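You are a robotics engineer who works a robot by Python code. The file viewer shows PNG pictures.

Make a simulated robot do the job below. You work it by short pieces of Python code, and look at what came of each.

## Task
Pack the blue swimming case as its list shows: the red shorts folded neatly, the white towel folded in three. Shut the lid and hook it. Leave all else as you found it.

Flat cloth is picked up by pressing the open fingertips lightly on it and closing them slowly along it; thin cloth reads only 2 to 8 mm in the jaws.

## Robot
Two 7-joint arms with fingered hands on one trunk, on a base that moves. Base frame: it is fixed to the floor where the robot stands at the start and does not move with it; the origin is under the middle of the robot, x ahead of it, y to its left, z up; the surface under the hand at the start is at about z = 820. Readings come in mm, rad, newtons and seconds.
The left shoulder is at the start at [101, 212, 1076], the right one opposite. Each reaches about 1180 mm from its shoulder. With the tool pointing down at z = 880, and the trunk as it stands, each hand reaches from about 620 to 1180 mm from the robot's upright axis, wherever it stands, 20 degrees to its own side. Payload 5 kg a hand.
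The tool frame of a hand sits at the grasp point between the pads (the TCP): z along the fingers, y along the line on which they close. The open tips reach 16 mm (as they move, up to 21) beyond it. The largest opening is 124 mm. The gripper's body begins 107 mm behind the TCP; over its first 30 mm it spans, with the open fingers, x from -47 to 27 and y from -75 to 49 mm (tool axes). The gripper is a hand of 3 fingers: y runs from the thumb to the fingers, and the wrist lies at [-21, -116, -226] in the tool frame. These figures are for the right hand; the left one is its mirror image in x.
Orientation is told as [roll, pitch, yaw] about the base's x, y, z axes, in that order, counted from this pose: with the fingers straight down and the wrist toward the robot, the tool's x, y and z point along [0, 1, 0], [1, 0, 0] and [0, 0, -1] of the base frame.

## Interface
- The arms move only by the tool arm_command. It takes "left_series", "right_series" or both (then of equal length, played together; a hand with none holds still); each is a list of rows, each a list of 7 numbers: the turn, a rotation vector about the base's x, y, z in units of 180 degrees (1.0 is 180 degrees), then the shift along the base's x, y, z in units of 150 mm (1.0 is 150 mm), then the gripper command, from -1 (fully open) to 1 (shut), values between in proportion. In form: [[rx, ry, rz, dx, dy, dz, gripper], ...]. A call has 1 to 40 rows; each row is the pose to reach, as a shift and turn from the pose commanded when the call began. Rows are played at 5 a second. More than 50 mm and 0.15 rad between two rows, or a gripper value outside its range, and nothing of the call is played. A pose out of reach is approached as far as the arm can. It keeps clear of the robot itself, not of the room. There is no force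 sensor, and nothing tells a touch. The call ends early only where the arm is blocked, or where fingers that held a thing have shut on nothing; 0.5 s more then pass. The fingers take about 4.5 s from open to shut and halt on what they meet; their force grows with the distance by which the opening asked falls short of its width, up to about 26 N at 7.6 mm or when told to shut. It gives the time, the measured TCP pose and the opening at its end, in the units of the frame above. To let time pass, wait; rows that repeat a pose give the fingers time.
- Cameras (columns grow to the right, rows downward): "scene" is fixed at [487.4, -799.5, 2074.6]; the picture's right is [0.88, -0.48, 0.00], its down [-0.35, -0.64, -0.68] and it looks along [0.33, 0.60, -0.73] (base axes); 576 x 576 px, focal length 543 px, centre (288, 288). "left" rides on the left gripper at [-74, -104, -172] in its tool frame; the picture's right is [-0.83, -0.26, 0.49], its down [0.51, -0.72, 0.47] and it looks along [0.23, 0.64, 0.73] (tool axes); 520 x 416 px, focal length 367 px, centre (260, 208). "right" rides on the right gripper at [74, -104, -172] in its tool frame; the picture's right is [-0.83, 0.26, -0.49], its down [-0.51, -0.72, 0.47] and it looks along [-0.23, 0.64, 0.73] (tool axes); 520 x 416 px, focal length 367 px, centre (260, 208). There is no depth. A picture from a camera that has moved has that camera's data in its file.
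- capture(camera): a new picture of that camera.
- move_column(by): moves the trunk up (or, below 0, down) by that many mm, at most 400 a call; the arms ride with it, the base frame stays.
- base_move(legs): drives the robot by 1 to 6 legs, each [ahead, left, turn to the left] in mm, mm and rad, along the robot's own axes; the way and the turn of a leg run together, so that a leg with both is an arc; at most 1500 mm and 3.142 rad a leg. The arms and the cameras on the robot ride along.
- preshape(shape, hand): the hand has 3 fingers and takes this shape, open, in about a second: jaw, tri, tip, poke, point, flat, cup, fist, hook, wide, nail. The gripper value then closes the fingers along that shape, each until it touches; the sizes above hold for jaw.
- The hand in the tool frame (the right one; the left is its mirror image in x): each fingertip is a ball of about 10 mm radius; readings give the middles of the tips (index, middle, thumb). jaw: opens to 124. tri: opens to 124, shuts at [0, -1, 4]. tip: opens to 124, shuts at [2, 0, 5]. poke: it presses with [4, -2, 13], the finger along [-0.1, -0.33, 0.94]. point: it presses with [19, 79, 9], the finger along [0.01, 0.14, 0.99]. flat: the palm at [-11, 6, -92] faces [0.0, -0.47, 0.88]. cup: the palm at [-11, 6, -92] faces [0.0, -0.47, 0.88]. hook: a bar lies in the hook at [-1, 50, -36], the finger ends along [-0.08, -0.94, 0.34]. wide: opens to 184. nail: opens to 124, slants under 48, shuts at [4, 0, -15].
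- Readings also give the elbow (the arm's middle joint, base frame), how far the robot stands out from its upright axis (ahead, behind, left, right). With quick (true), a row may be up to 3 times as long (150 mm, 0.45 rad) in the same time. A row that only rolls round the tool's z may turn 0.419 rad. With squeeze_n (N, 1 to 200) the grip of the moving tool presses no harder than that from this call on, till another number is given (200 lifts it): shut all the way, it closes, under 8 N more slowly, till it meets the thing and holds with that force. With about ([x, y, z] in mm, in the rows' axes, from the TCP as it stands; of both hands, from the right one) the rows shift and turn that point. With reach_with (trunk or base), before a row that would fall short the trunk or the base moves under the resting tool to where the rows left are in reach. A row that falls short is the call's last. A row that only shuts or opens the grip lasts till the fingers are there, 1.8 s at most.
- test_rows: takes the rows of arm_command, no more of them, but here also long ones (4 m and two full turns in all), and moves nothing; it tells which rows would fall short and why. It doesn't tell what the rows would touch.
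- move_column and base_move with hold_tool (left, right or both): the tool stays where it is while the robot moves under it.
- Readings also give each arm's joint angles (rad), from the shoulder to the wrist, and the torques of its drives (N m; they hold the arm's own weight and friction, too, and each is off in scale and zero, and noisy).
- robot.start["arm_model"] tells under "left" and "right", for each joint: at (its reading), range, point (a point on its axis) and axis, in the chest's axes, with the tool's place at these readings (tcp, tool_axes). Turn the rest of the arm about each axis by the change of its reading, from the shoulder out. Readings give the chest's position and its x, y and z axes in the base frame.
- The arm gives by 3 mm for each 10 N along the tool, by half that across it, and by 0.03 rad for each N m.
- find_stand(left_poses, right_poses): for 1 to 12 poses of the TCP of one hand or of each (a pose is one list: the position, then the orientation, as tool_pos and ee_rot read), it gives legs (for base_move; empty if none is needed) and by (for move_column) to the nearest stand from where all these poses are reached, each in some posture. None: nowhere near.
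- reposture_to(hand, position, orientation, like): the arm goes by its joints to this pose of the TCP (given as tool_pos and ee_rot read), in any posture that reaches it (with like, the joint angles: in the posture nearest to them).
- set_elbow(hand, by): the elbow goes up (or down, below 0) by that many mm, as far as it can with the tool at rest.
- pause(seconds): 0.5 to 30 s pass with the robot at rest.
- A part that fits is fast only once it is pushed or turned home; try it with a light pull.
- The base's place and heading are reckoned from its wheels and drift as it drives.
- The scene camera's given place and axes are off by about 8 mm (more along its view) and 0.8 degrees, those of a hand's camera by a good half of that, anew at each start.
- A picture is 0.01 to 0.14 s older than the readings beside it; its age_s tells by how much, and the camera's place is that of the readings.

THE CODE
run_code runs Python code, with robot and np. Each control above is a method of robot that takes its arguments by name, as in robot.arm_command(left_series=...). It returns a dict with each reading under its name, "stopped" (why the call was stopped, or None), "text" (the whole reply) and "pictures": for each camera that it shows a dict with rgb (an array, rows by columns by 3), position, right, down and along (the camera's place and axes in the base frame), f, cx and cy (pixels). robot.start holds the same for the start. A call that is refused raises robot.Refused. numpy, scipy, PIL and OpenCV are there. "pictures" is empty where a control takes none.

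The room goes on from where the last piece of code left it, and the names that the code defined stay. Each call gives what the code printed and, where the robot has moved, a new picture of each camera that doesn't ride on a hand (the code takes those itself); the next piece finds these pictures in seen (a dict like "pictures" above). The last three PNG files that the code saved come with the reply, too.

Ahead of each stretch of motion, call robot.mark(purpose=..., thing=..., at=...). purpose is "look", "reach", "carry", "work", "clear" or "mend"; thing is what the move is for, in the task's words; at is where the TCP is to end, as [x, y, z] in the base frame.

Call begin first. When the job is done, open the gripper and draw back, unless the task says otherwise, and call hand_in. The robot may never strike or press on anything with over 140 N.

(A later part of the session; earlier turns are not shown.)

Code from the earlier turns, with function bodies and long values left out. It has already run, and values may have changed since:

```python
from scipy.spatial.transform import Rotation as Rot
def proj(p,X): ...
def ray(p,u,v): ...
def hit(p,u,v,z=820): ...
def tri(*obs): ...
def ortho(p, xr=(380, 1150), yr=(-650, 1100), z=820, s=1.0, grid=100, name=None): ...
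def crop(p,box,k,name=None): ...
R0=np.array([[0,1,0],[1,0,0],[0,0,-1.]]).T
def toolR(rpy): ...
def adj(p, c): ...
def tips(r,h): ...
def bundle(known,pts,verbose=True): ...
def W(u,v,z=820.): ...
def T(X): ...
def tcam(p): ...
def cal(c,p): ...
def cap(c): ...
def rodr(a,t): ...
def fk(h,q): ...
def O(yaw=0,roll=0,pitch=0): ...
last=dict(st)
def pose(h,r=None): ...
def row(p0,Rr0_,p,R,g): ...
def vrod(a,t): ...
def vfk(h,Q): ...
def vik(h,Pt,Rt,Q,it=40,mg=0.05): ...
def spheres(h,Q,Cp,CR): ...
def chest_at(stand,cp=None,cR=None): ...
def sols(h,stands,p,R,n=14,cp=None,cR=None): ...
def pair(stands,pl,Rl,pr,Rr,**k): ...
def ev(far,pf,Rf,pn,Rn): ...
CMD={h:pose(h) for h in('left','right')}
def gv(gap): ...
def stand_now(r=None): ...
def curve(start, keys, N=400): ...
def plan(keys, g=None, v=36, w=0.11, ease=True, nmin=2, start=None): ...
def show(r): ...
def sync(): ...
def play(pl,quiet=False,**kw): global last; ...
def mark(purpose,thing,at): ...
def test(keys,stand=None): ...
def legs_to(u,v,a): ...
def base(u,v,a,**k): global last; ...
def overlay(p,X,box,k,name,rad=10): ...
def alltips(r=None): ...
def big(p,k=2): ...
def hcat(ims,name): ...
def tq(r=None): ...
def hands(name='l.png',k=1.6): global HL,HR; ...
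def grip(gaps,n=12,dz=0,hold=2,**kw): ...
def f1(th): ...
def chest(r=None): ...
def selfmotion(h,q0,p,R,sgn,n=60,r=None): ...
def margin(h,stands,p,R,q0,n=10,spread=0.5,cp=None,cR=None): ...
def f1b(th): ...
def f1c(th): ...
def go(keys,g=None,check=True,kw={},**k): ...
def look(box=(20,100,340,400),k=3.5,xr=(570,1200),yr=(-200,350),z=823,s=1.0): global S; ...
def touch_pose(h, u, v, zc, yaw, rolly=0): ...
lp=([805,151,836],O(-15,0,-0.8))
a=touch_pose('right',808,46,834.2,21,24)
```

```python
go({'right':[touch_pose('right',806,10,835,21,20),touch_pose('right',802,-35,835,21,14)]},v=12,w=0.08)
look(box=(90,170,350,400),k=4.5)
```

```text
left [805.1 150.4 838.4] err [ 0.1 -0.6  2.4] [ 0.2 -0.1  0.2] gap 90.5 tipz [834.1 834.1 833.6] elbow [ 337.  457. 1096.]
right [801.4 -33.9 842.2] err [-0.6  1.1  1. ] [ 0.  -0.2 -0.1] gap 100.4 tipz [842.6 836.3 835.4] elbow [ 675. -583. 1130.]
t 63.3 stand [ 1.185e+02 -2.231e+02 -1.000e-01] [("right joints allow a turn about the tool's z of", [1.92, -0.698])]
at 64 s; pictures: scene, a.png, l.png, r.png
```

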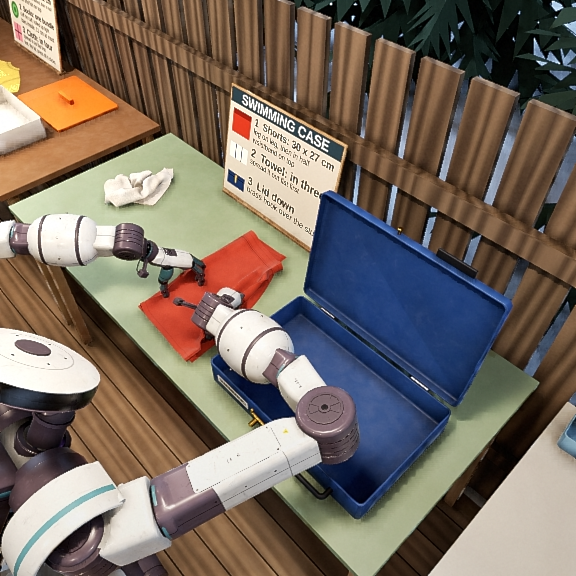

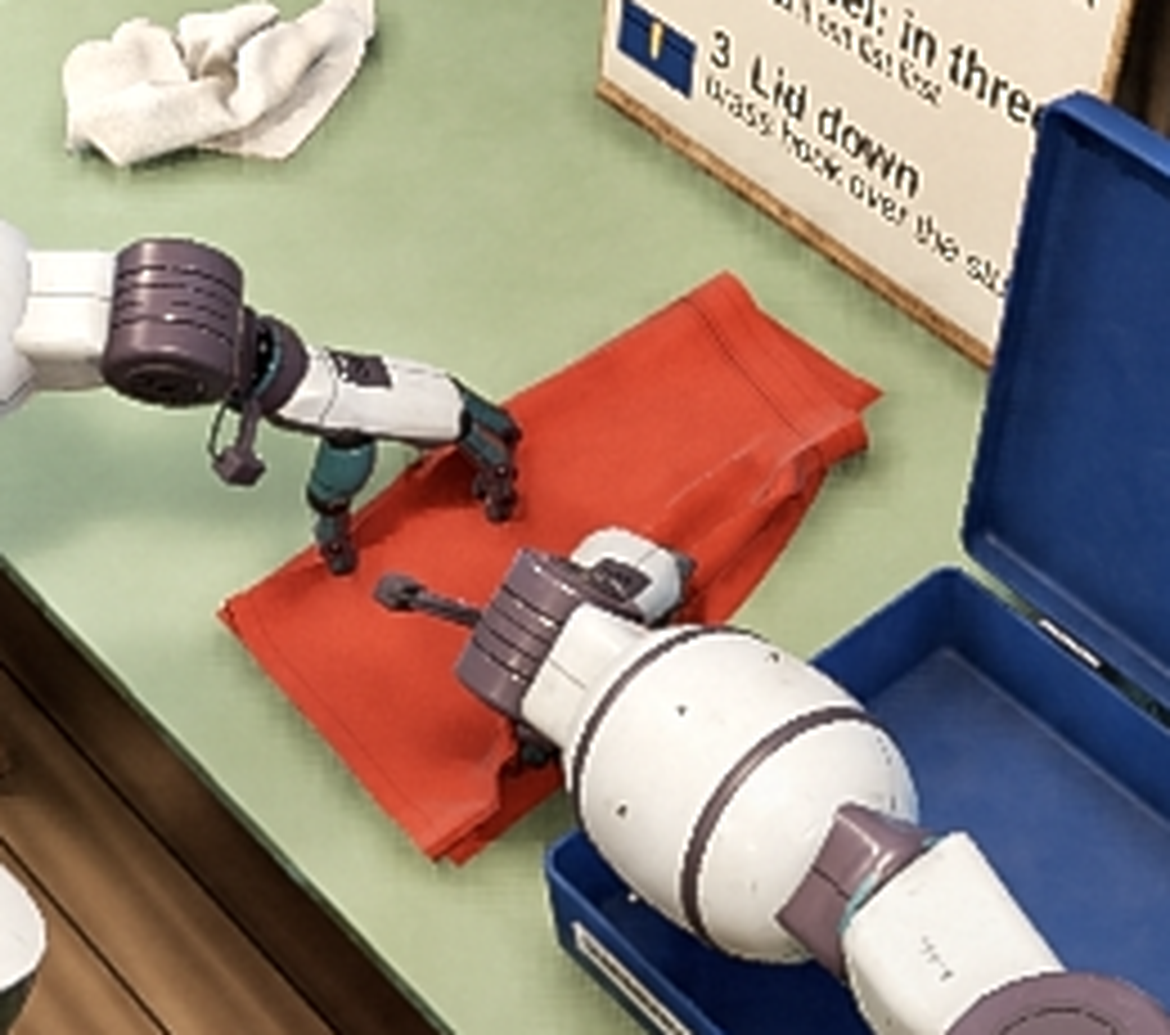

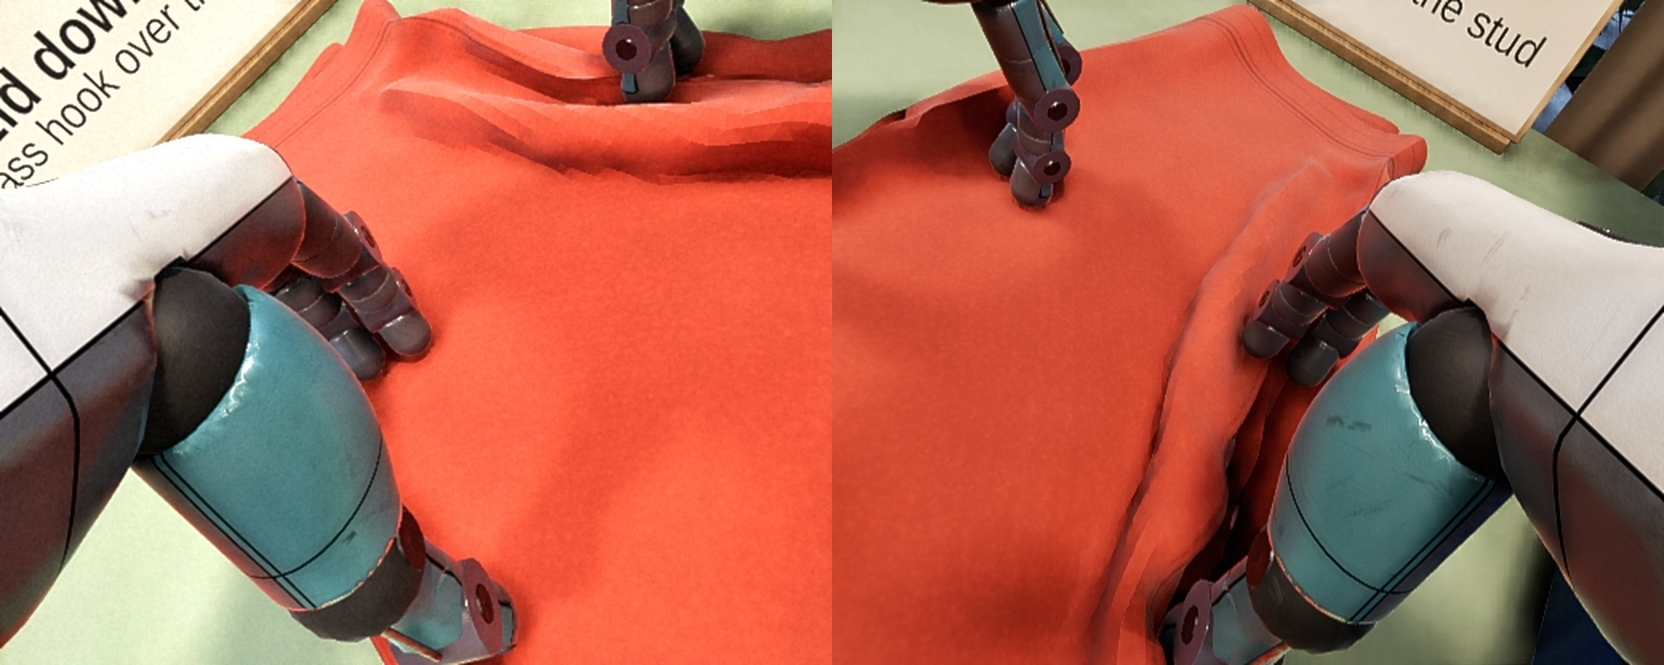

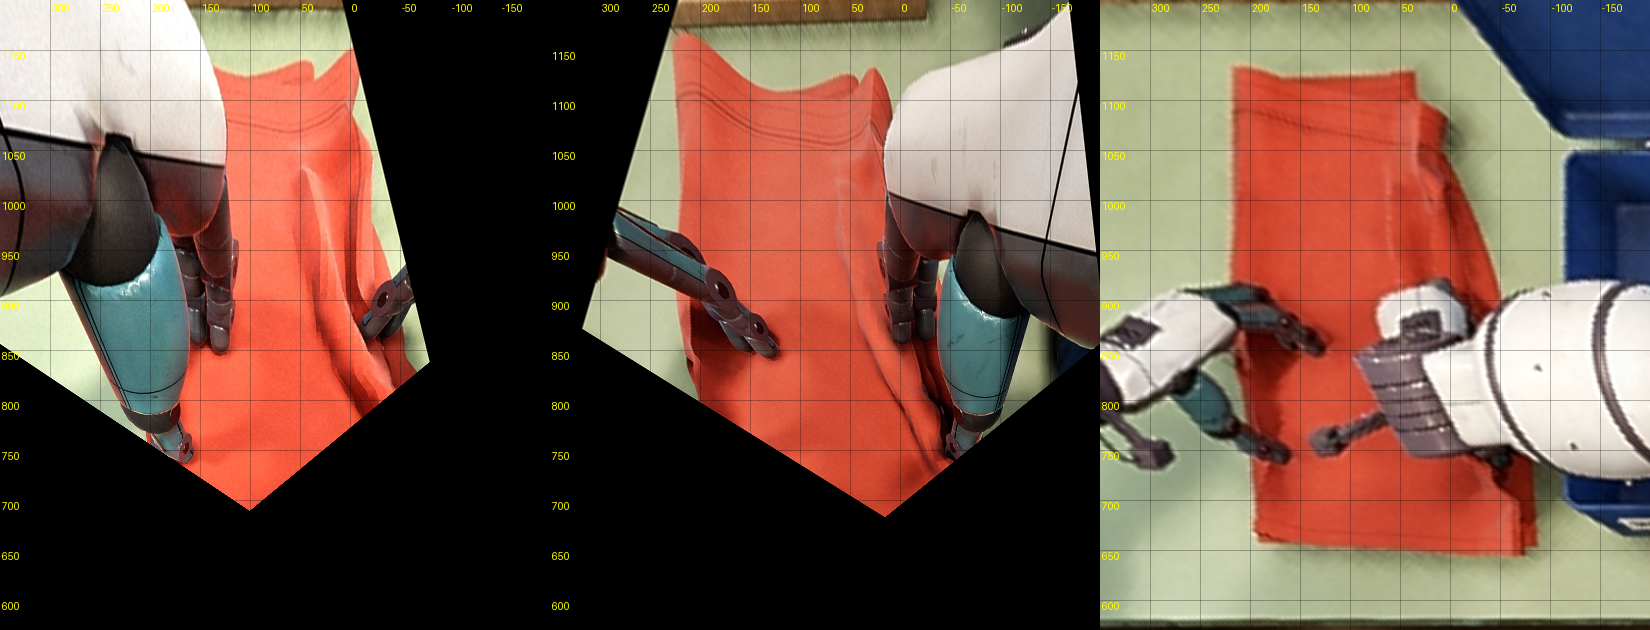

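```python
go({'right':[touch_pose('right',801,-55,834.2,21,10),touch_pose('right',800,-78,833.2,21,5)]},v=8,w=0.08)
look(box=(90,170,350,400),k=4.5)
```

```text
left [805.1 150.4 838.3] err [ 0.1 -0.6  2.3] [ 0.3 -0.1  0.2] gap 90.5 tipz [834.  834.  833.5] elbow [ 337.  457. 1098.]
right [799.5 -77.  839.3] err [-0.5  1.   1. ] [ 0.1  0.  -0.1] gap 98.0 tipz [836.7 833.8 834.6] elbow [ 668. -590. 1156.]
t 65.8 stand [ 1.185e+02 -2.232e+02 -1.000e-01] [("right joints allow a turn about the tool's z of", [1.92, -4.014])]
at 66 s; pictures: scene, a.png, l.png, r.png
```

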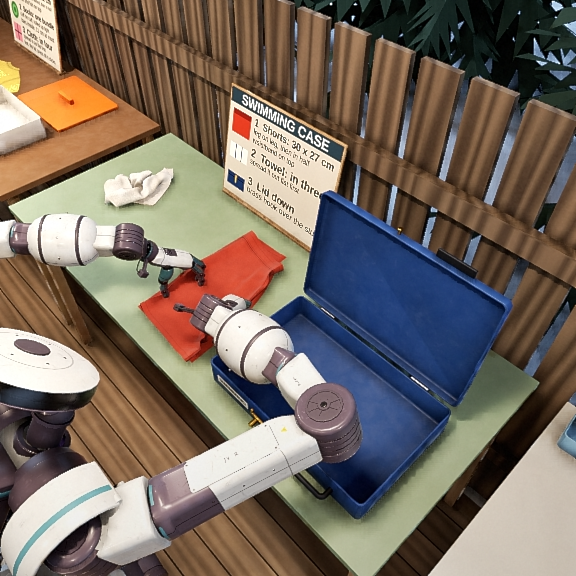

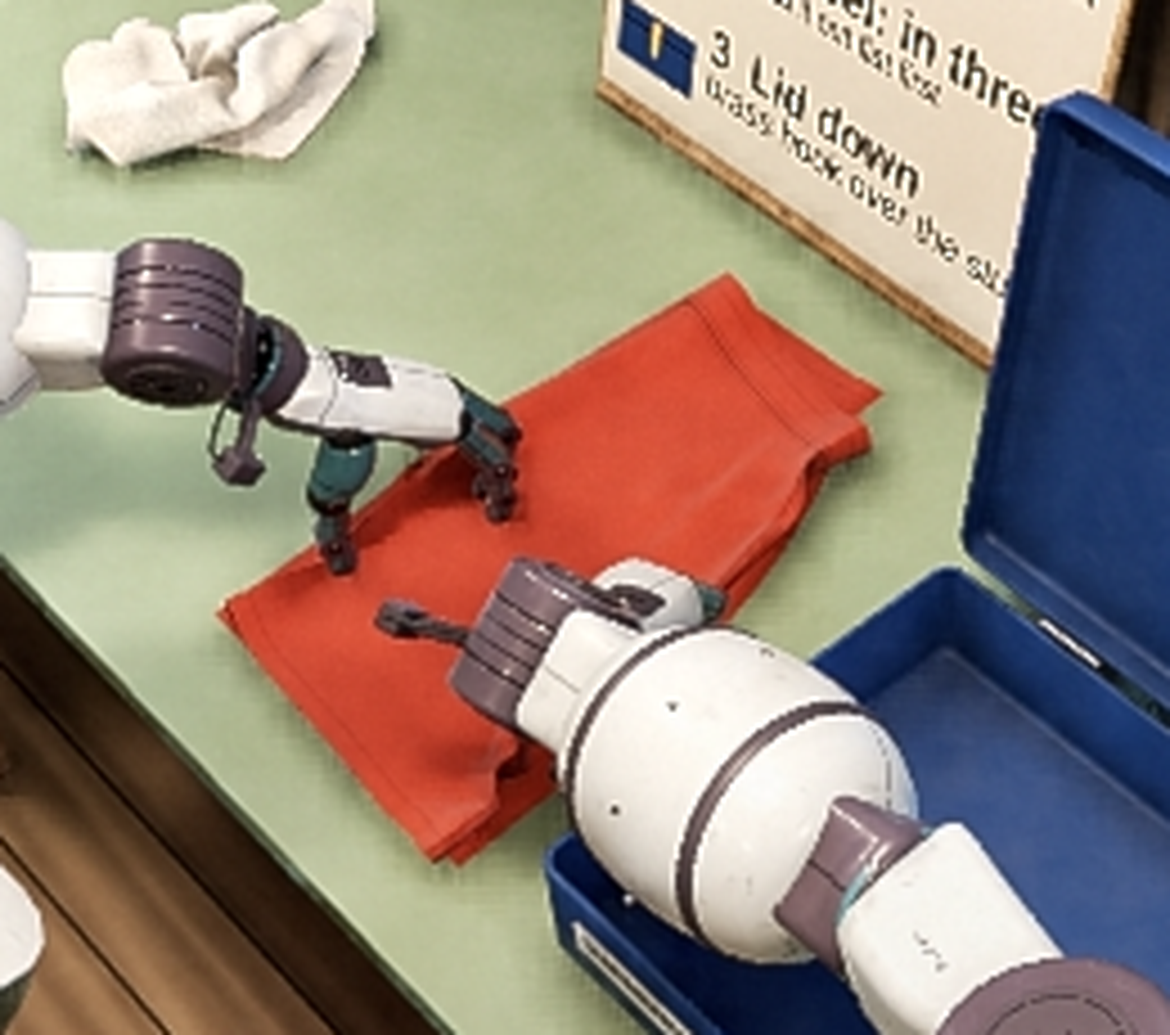

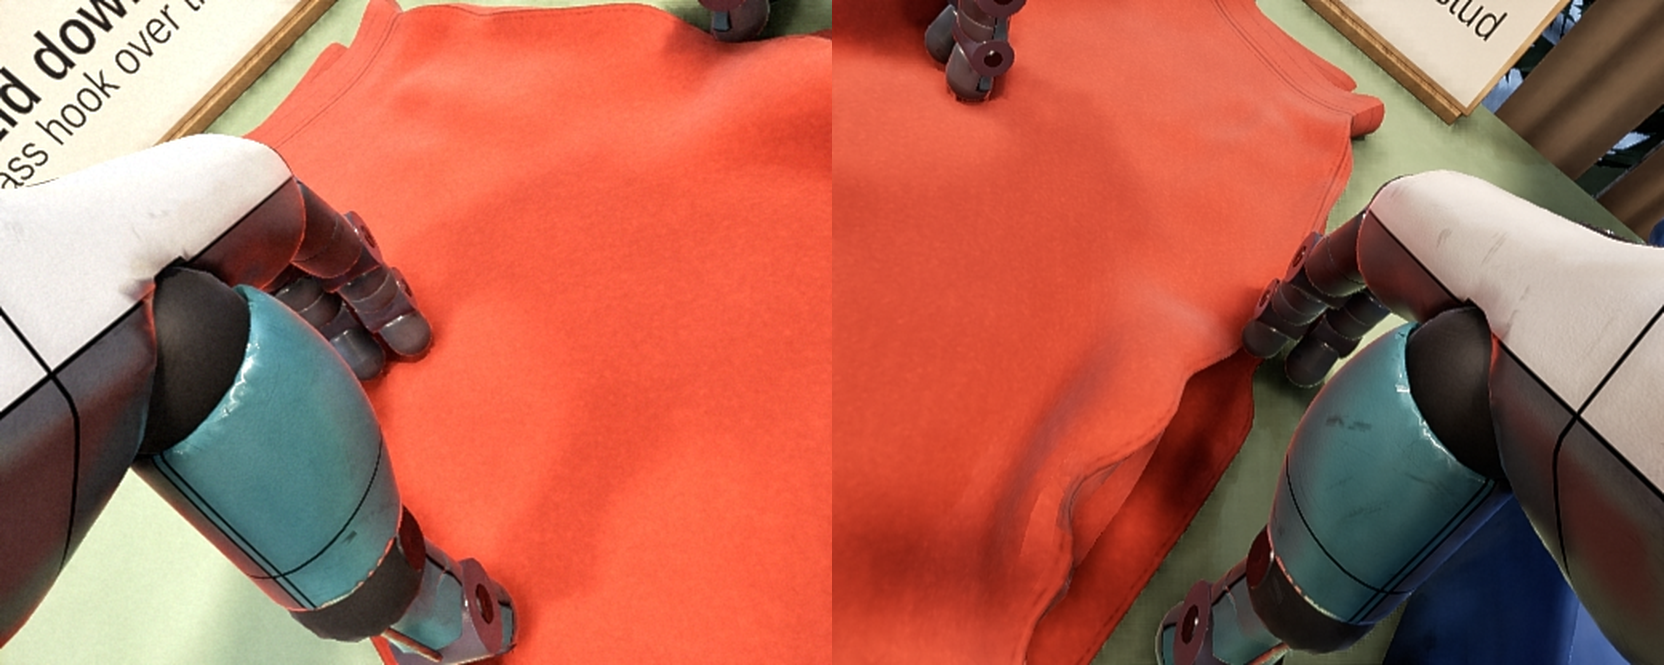

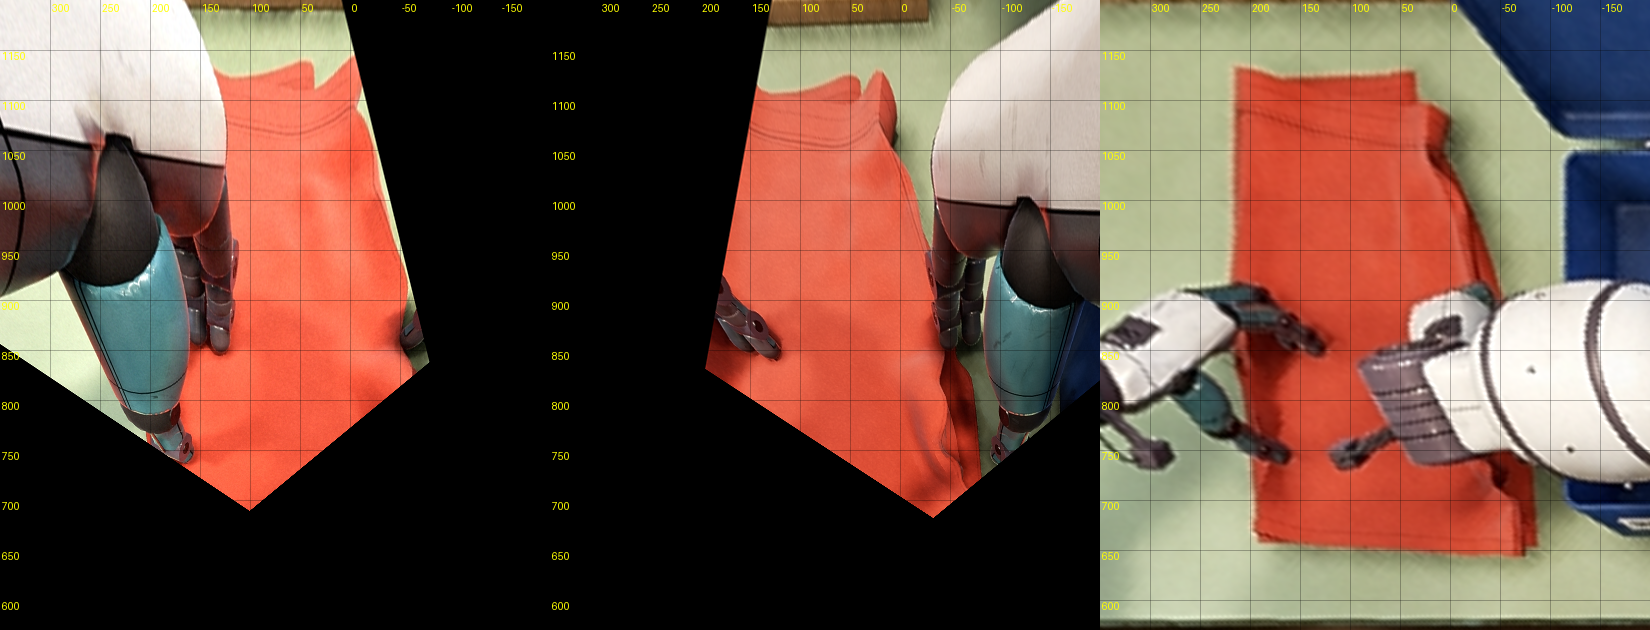

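```python
mark('reach','red shorts',(895,184,836))
go({'left':[([812,155,866],O(-13,0)),([870,176,874],O(-7,0)),([895,184,858],O(-4,0,-0.8)),([895,184,836.3],O(-4,0,-0.8))],
    'right':[([806,-76,872],O(19,3)),([870,-30,880],O(11,1)),([895,-14,860],O(7,0,-0.5)),([895,-14,835],O(7,0,-0.5))]},g={'left':gv(82),'right':gv(82)},v=14,w=0.08)
look(box=(90,170,350,400),k=4.5)
```

```text
time: 67.0
left_tool_pos: [744.2, 362.0, 864.5]
left_ee_rot: [0.003, 0.002, 0.037]
left_finger_gap: 76.0
left_shape: jaw
left_fingertips: [[-8.5, 50.9, 5.4], [15.6, 49.7, 4.8], [-0.2, -50.7, 2.9]]
left_joint angles: [-0.616, 1.758, 1.258, 2.086, 1.285, -0.976, 0.572]
left_joint torques: [25.47, 9.05, 21.01, -0.72, -0.33, 1.36, 0.33]
left_elbow: [211.1, 528.0, 1102.1]
right_tool_pos: [798.2, 138.4, 870.8]
right_ee_rot: [0.052, -0.019, 0.595]
right_finger_gap: 80.9
right_shape: jaw
right_fingertips: [[7.8, 51.5, 5.1], [-14.9, 50.7, 5.1], [0.1, -51.2, 2.8]]
right_joint angles: [2.461, 0.382, -1.796, 1.995, 1.061, -1.161, 1.47]
right_joint torques: [60.06, -1.06, 21.63, -2.81, -1.39, 0.54, 0.26]
right_elbow: [795.0, -384.0, 1179.9]
left joints allow a turn about the tool's z of: [3.491, -2.443]
right joints allow a turn about the tool's z of: [1.92, -4.014]
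trunk travel left (down, up): [-264.0, 300.0]
robot x, y, heading: [172.5, -184.5, 0.262]
stands out: [780.0, 300.0, 760.0, 440.0]
chest position: [257.1, -158.9, 1087.1]
chest axes: [[0.7735, 0.2099, -0.5981], [-0.262, 0.9651, -0.0001], [0.5772, 0.1568, 0.8014]]
stopped in row 4 (left hand): the held thing left the tool; the commanded pose is now the measured one
STOPPED stopped in row 4 (left hand): the held thing left the tool; the commanded pose is now the measured one
left [812.8 155.6 864.5] err [-82.2 -28.4  28.2] [ 0.2  0.9 -9. ] gap 76.0 tipz [859.  859.6 861.7] elbow [ 341.  455. 1102.]
right [806.7 -74.3 870.8] err [-88.3 -60.3  35.8] [ 3.1  0.1 12. ] gap 80.9 tipz [867.1 865.9 867. ] elbow [ 668. -578. 1180.]
t 67.0 stand [ 1.185e+02 -2.231e+02 -1.000e-01] [("left joints allow a turn about the tool's z of", [3.491, -2.443]), ("right joints allow a turn about the tool's z of", [1.92, -4.014]), ('stopped in row 4 (left hand)', 'the held thing left the tool; the commanded pose is now the measured one')]
Traceback (most recent call last):
  File "code34", line 3, in <module>
    go({'left':[([812,155,866],O(-13,0)),([870,176,874],O(-7,0)),([895,184,858],O(-4,0,-0.8)),([895,184,836.3],O(-4,0,-0.8))],
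    ~~^^^^^^^^^^^^^^^^^^^^^^^^^^^^^^^^^^^^^^^^^^^^^^^^^^^^^^^^^^^^^^^^^^^^^^^^^^^^^^^^^^^^^^^^^^^^^^^^^^^^^^^^^^^^^^^^^^^^^^^^
  File "code23", line 8, in go
    return play(pl,**kw)
  File "code9", line 51, in play
    print(r['text']);show(r);sync();raise RuntimeError('stopped')
                                    ^^^^^^^^^^^^^^^^^^^^^^^^^^^^^
RuntimeError: stopped
at 67 s; pictures: scene
```

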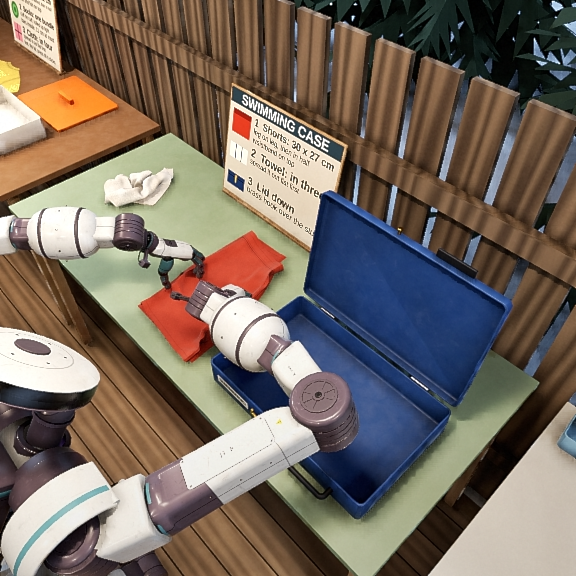

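```python
go({'left':[([870,176,874],O(-7,0)),([895,184,858],O(-4,0,-0.8)),([895,184,836.3],O(-4,0,-0.8))],
    'right':[([870,-30,880],O(11,1)),([895,-14,860],O(7,0,-0.5)),([895,-14,835],O(7,0,-0.5))]},g={'left':gv(82),'right':gv(82)},v=14,w=0.08)
look(box=(90,170,350,400),k=4.5)
```

```text
left [894.7 182.9 838.4] err [-0.3 -1.1  2.1] [ 0.2 -0.1  0. ] gap 83.7 tipz [833.7 834.1 832.9] elbow [ 398.  436. 1109.]
right [894.4 -14.3 837.2] err [-0.6 -0.3  2.2] [0.1 0.2 0. ] gap 80.9 tipz [832.4 832.8 834. ] elbow [ 693. -473. 1160.]
t 69.8 stand [ 1.184e+02 -2.231e+02 -1.000e-01] [("left joints allow a turn about the tool's z of", [3.316, -2.443]), ("right joints allow a turn about the tool's z of", [2.094, -3.665])]
at 70 s; pictures: scene, a.png, l.png, r.png
```

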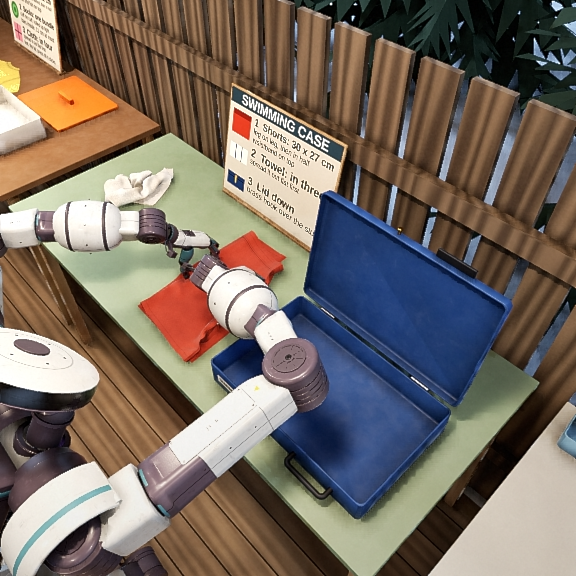

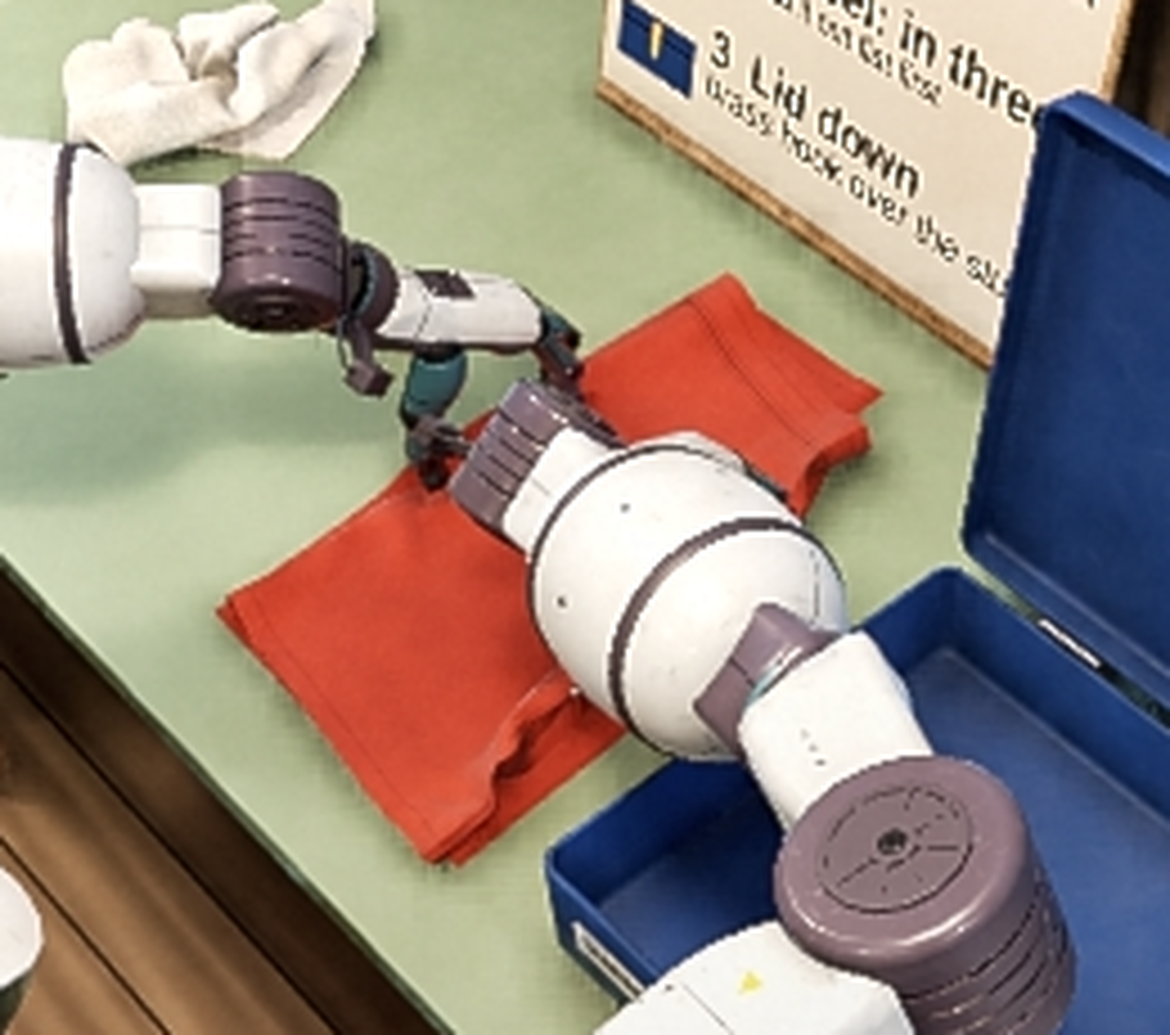

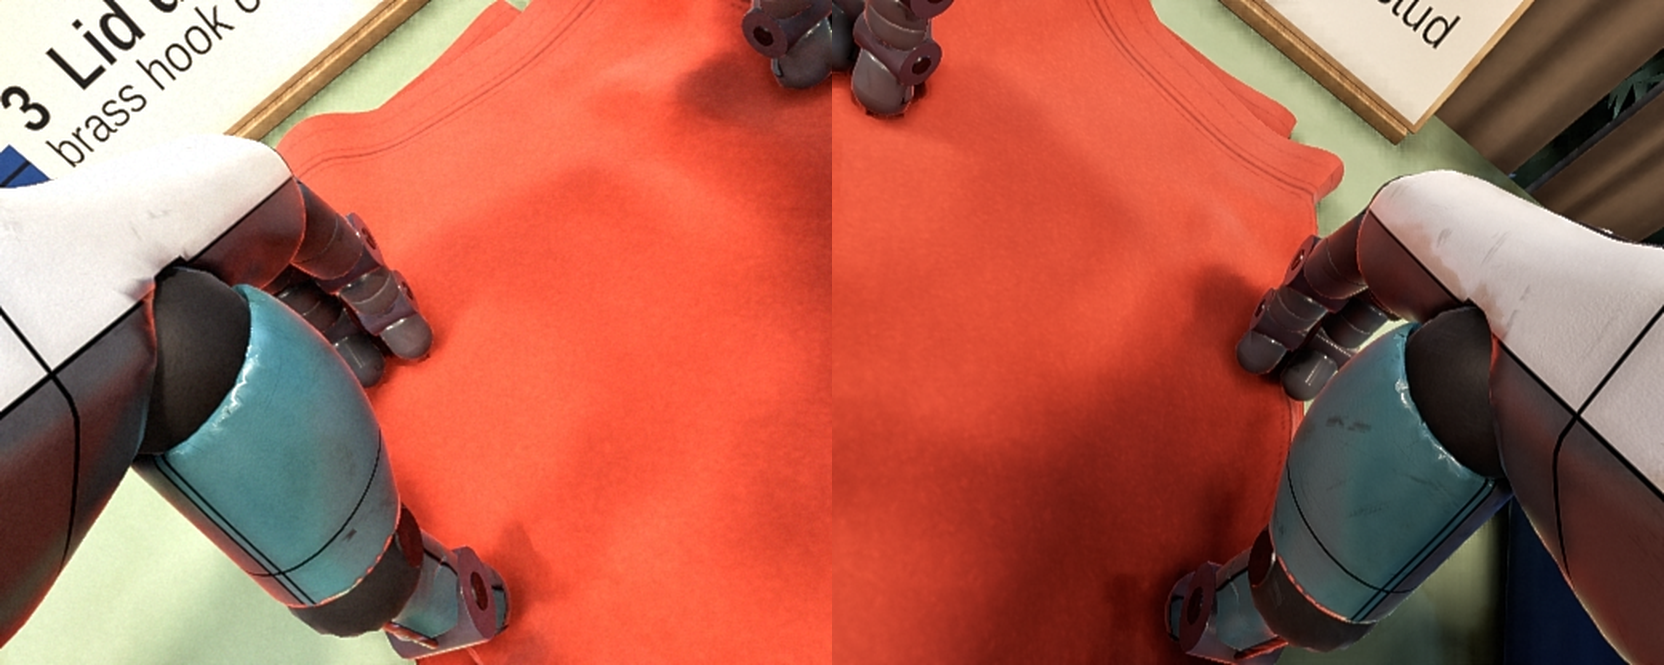

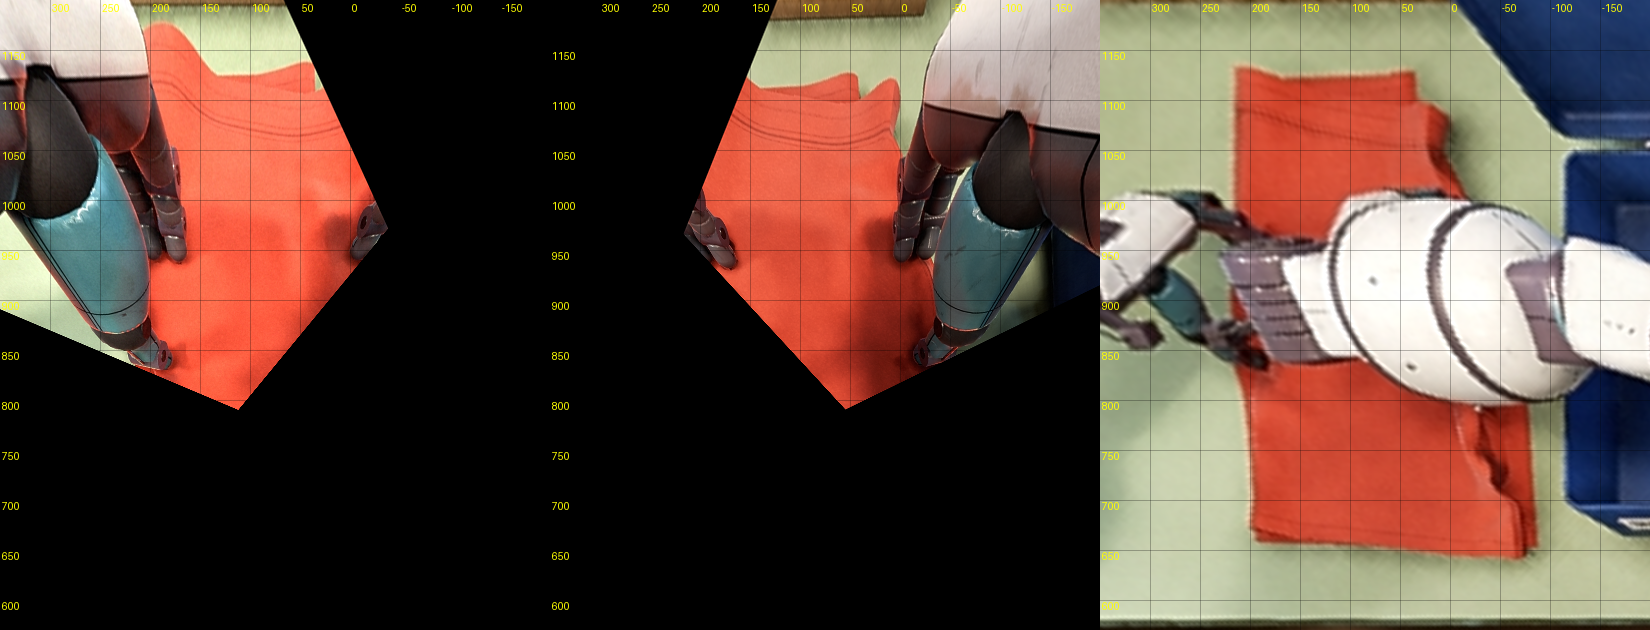

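```python
mark('work','red shorts',(895,184,836))
CMDs=dict(CMD)
grip({'left':0,'right':0},n=16,dz=-0.5,hold=1);tq()
look(box=(90,170,350,400),k=4.5)
```

```text
left [894.5 183.2 837.9] err [-0.5 -0.8  2.1] [ 0.2 -0.   0. ] gap 79.0 tipz [833.5 833.3 833.8] elbow [ 398.  436. 1109.]
right [893.8 -14.1 837.8] err [-1.2 -0.1  3.3] [-0.  -0.2 -0. ] gap 4.0 tipz [832.9 834.2 836.2] elbow [ 693. -472. 1161.]
t 150.8 stand [ 1.185e+02 -2.232e+02 -1.000e-01] [("left joints allow a turn about the tool's z of", [3.316, -2.443]), ("right joints allow a turn about the tool's z of", [2.094, -3.665])]
   left [28.2, 7.3, 20.01, -1.44, -0.54, 1.24, 0.38] [[-8.1, 49.9, 5.1], [14.3, 50.4, 5.4], [-0.3, -52.1, 3.4]]
   right [60.95, -1.13, 18.48, -2.9, -0.41, 0.1, 0.19] [[10.2, 10.8, 5.0], [-15.6, 11.5, 3.8], [0.4, -9.9, 1.5]]
at 151 s; pictures: scene, a.png, l.png, r.png
```

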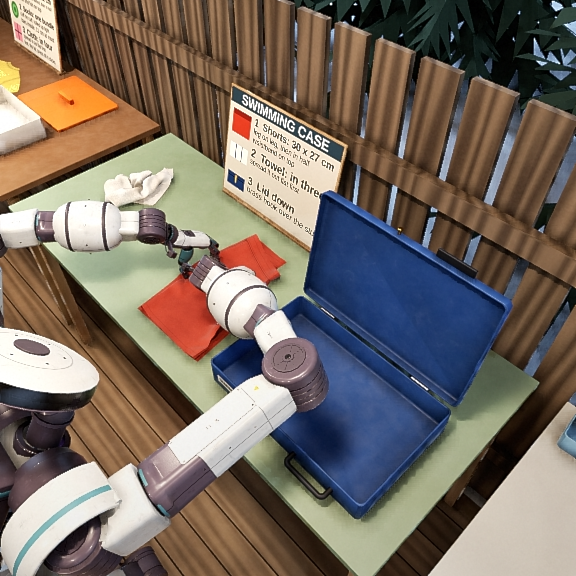

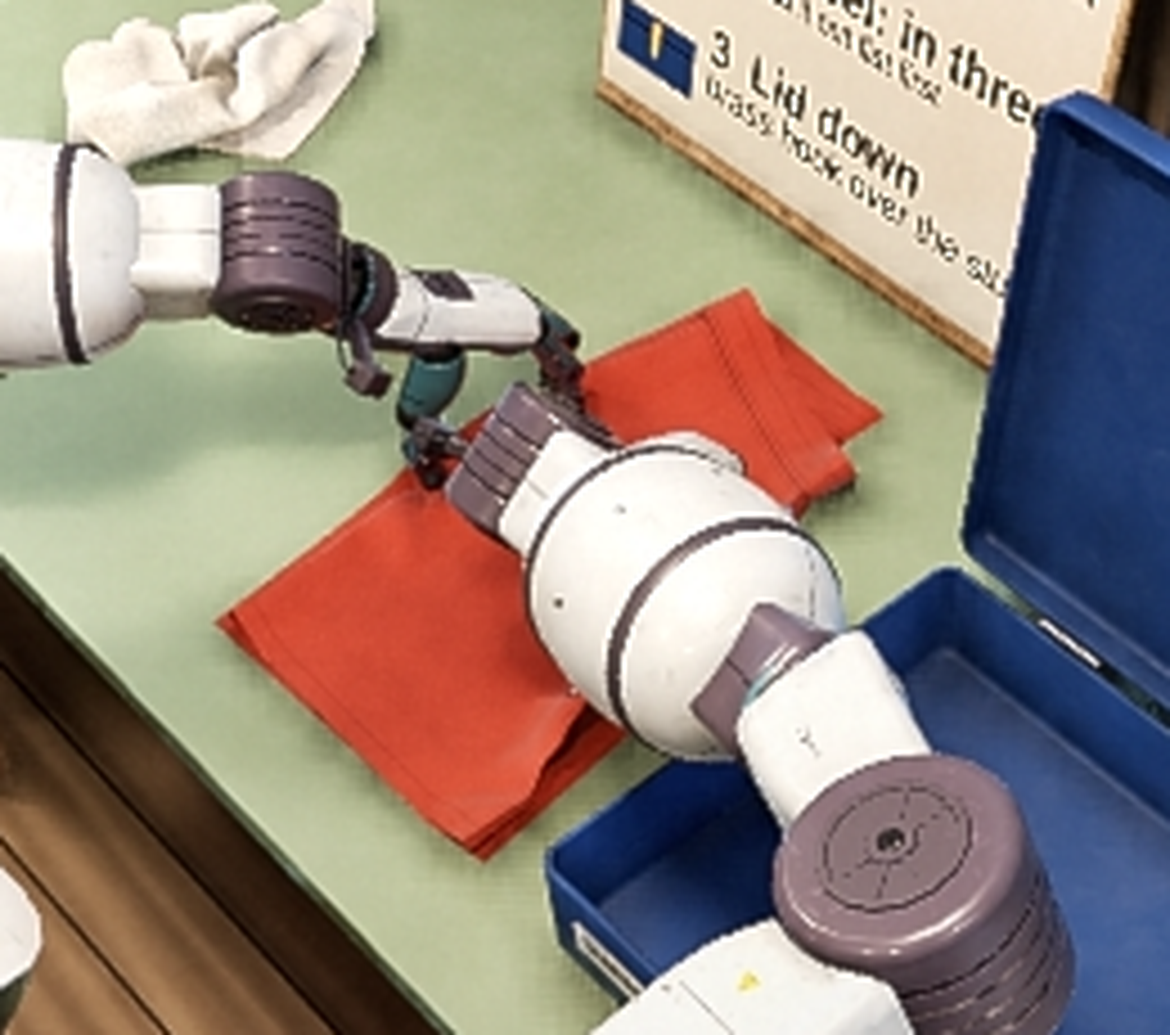

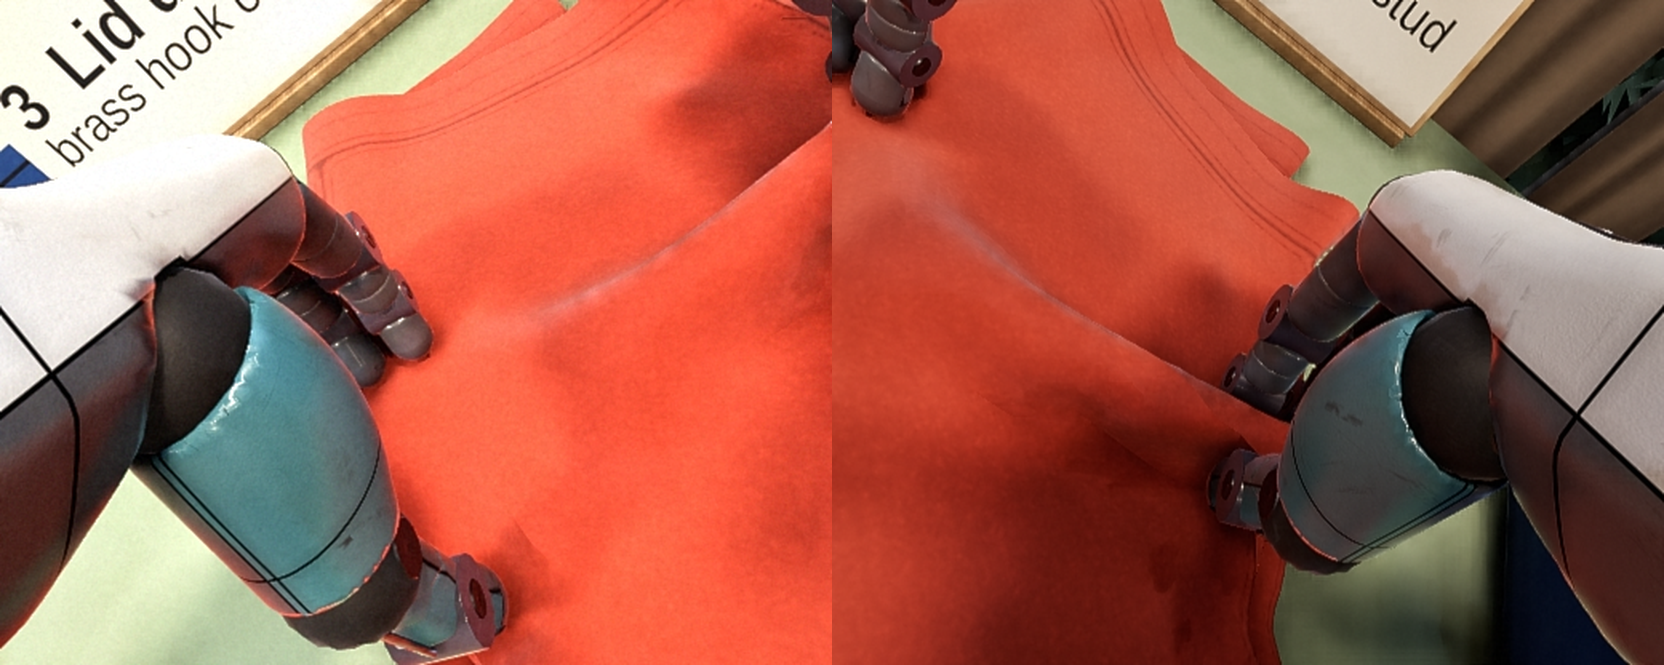

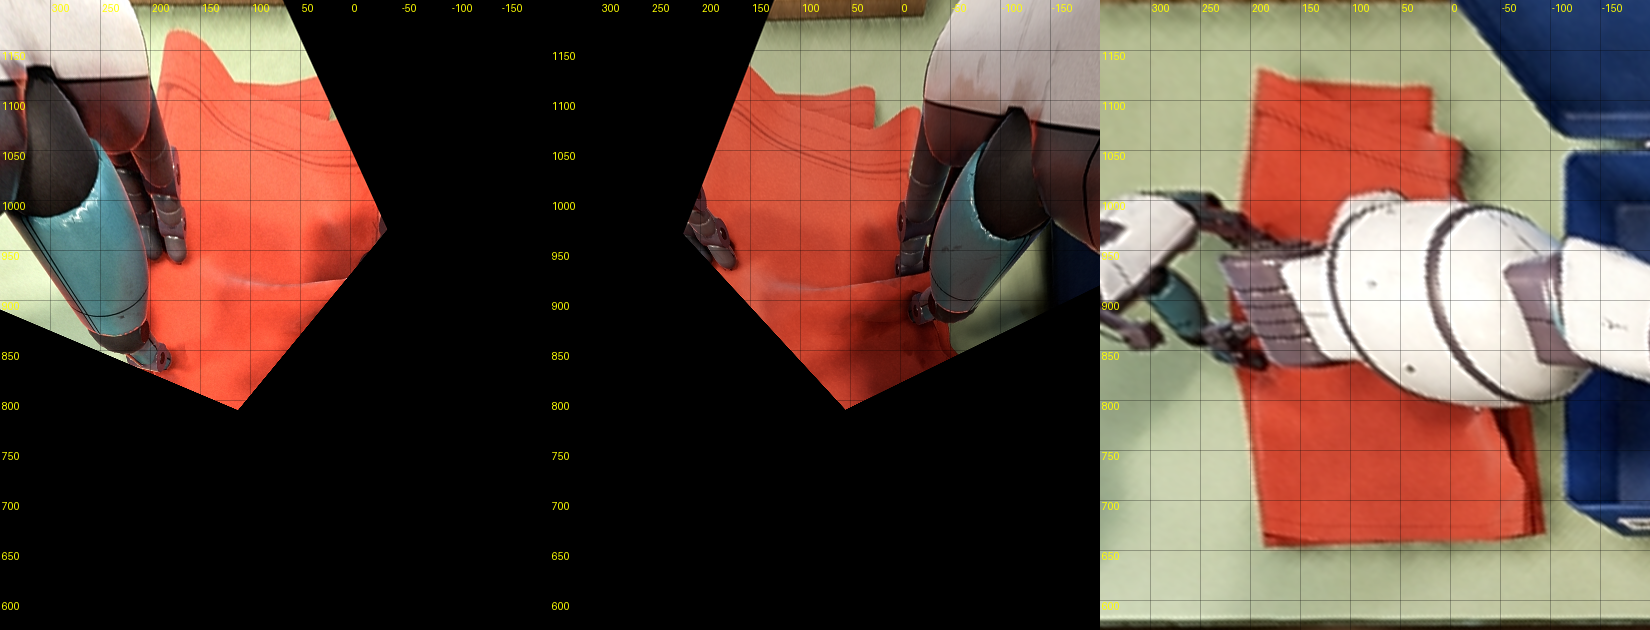

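```python
print(last['text'][-900:])
mark('mend','red shorts',(895,184,837))
p=np.array([895,184,837.0]);R=CMD['left'][1]
play({'left':[(p+[0,0,1.5],R,gv(88)),(p+[0,0,1.0],R,gv(88))]})
play({'left':[(p+[0,0,0.0],R,gv(70)),(p+[0,0,-0.3],R,gv(55))]});tq()
```

```text
1.885, 1.241, 1.888, 1.199, -0.92, 0.709]
left_joint torques: [28.2, 7.3, 20.01, -1.44, -0.54, 1.24, 0.38]
left_elbow: [271.0, 525.1, 1109.2]
right_tool_pos: [866.6, 219.2, 837.8]
right_ee_rot: [-0.002, -0.012, 0.385]
right_finger_gap: 4.0
right_shape: jaw
right_fingertips: [[10.2, 10.8, 5.0], [-15.6, 11.5, 3.8], [0.4, -9.9, 1.5]]
right_joint angles: [2.41, 0.157, -1.834, 1.655, 1.072, -1.234, 1.531]
right_joint torques: [60.95, -1.13, 18.48, -2.9, -0.41, 0.1, 0.19]
right_elbow: [791.8, -274.9, 1161.0]
left joints allow a turn about the tool's z of: [3.316, -2.443]
right joints allow a turn about the tool's z of: [2.094, -3.665]
trunk travel left (down, up): [-264.0, 300.0]
robot x, y, heading: [172.5, -184.6, 0.262]
stands out: [860.0, 300.0, 740.0, 330.0]
chest position: [255.9, -159.5, 1088.0]
chest axes: [[0.7744, 0.2104, -0.5967], [-0.262, 0.9651, 0.0003], [0.5759, 0.1561, 0.8025]]
left [894.5 183.4 839.2] err [-0.5 -0.6  1.2] [ 0.2 -0.   0. ] gap 88.3 tipz [834.6 834.1 834. ] elbow [ 398.  436. 1109.]
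right [893.8 -14.  837.8] err [-1.2 -0.   3.3] [-0.  -0.2 -0. ] gap 4.0 tipz [832.9 834.2 836.2] elbow [ 693. -472. 1161.]
t 151.8 stand [ 1.185e+02 -2.232e+02 -1.000e-01] [("left joints allow a turn about the tool's z of", [3.316, -2.443])]
left [894.4 183.9 837.9] err [-0.6 -0.1  1.2] [ 0.2 -0.1  0. ] gap 34.1 tipz [835.3 835.  837.1] elbow [ 397.  436. 1109.]
right [893.8 -14.1 837.8] err [-1.2 -0.1  3.3] [-0.  -0.2 -0. ] gap 4.0 tipz [832.9 834.2 836.2] elbow [ 693. -472. 1161.]
t 153.2 stand [ 1.185e+02 -2.232e+02 -1.000e-01] [("left joints allow a turn about the tool's z of", [3.316, -2.443])]
   left [30.11, 7.08, 21.3, -1.4, -0.36, 1.15, 0.45] [[-8.0, 21.7, 2.9], [14.9, 26.9, 3.4], [-0.4, -16.5, 0.6]]
   right [60.34, -0.4, 18.0, -2.69, -0.56, 0.13, 0.16] [[10.2, 10.8, 5.0], [-15.6, 11.5, 3.8], [0.4, -9.9, 1.5]]
at 154 s; pictures: scene
```

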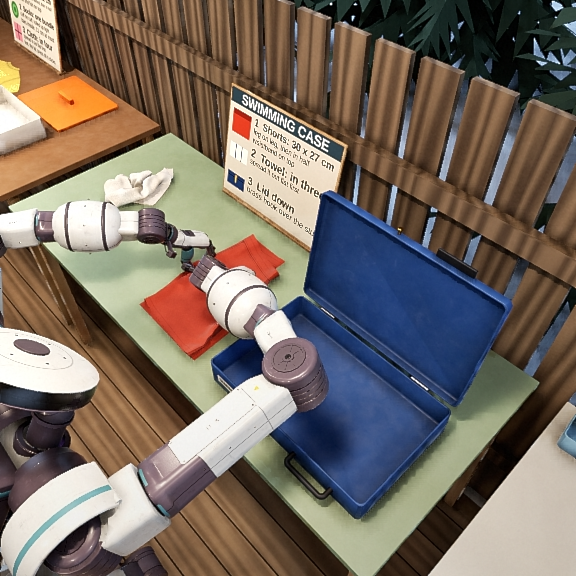

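```python
play({'left':[(p+[0,0,-1.2],R,gv(20)),(p+[0,0,-1.8],R,1.0),(p+[0,0,-1.8],R,1.0)]});tq()
look(box=(90,170,350,400),k=4.5)
```

```text
left [894.4 183.3 838.5] err [-0.6 -0.7  3.3] [ 0.2 -0.3  0. ] gap 12.1 tipz [834.4 835.5 837.4] elbow [ 397.  436. 1109.]
right [893.7 -14.2 837.8] err [-1.3 -0.2  3.3] [-0.  -0.2 -0. ] gap 4.0 tipz [832.9 834.2 836.2] elbow [ 693. -472. 1161.]
t 155.3 stand [ 1.185e+02 -2.231e+02 -1.000e-01] [("left joints allow a turn about the tool's z of", [3.316, -2.443])]
   left [26.4, 7.85, 18.79, -1.02, -0.31, 0.92, 0.28] [[-7.9, 12.7, 4.3], [14.7, 13.1, 3.3], [-1.3, -8.3, 0.9]]
   right [60.21, -0.46, 17.91, -2.53, -0.5, 0.03, 0.26] [[10.2, 10.8, 5.0], [-15.6, 11.5, 3.8], [0.4, -9.9, 1.5]]
at 155 s; pictures: scene, a.png, l.png, r.png
```

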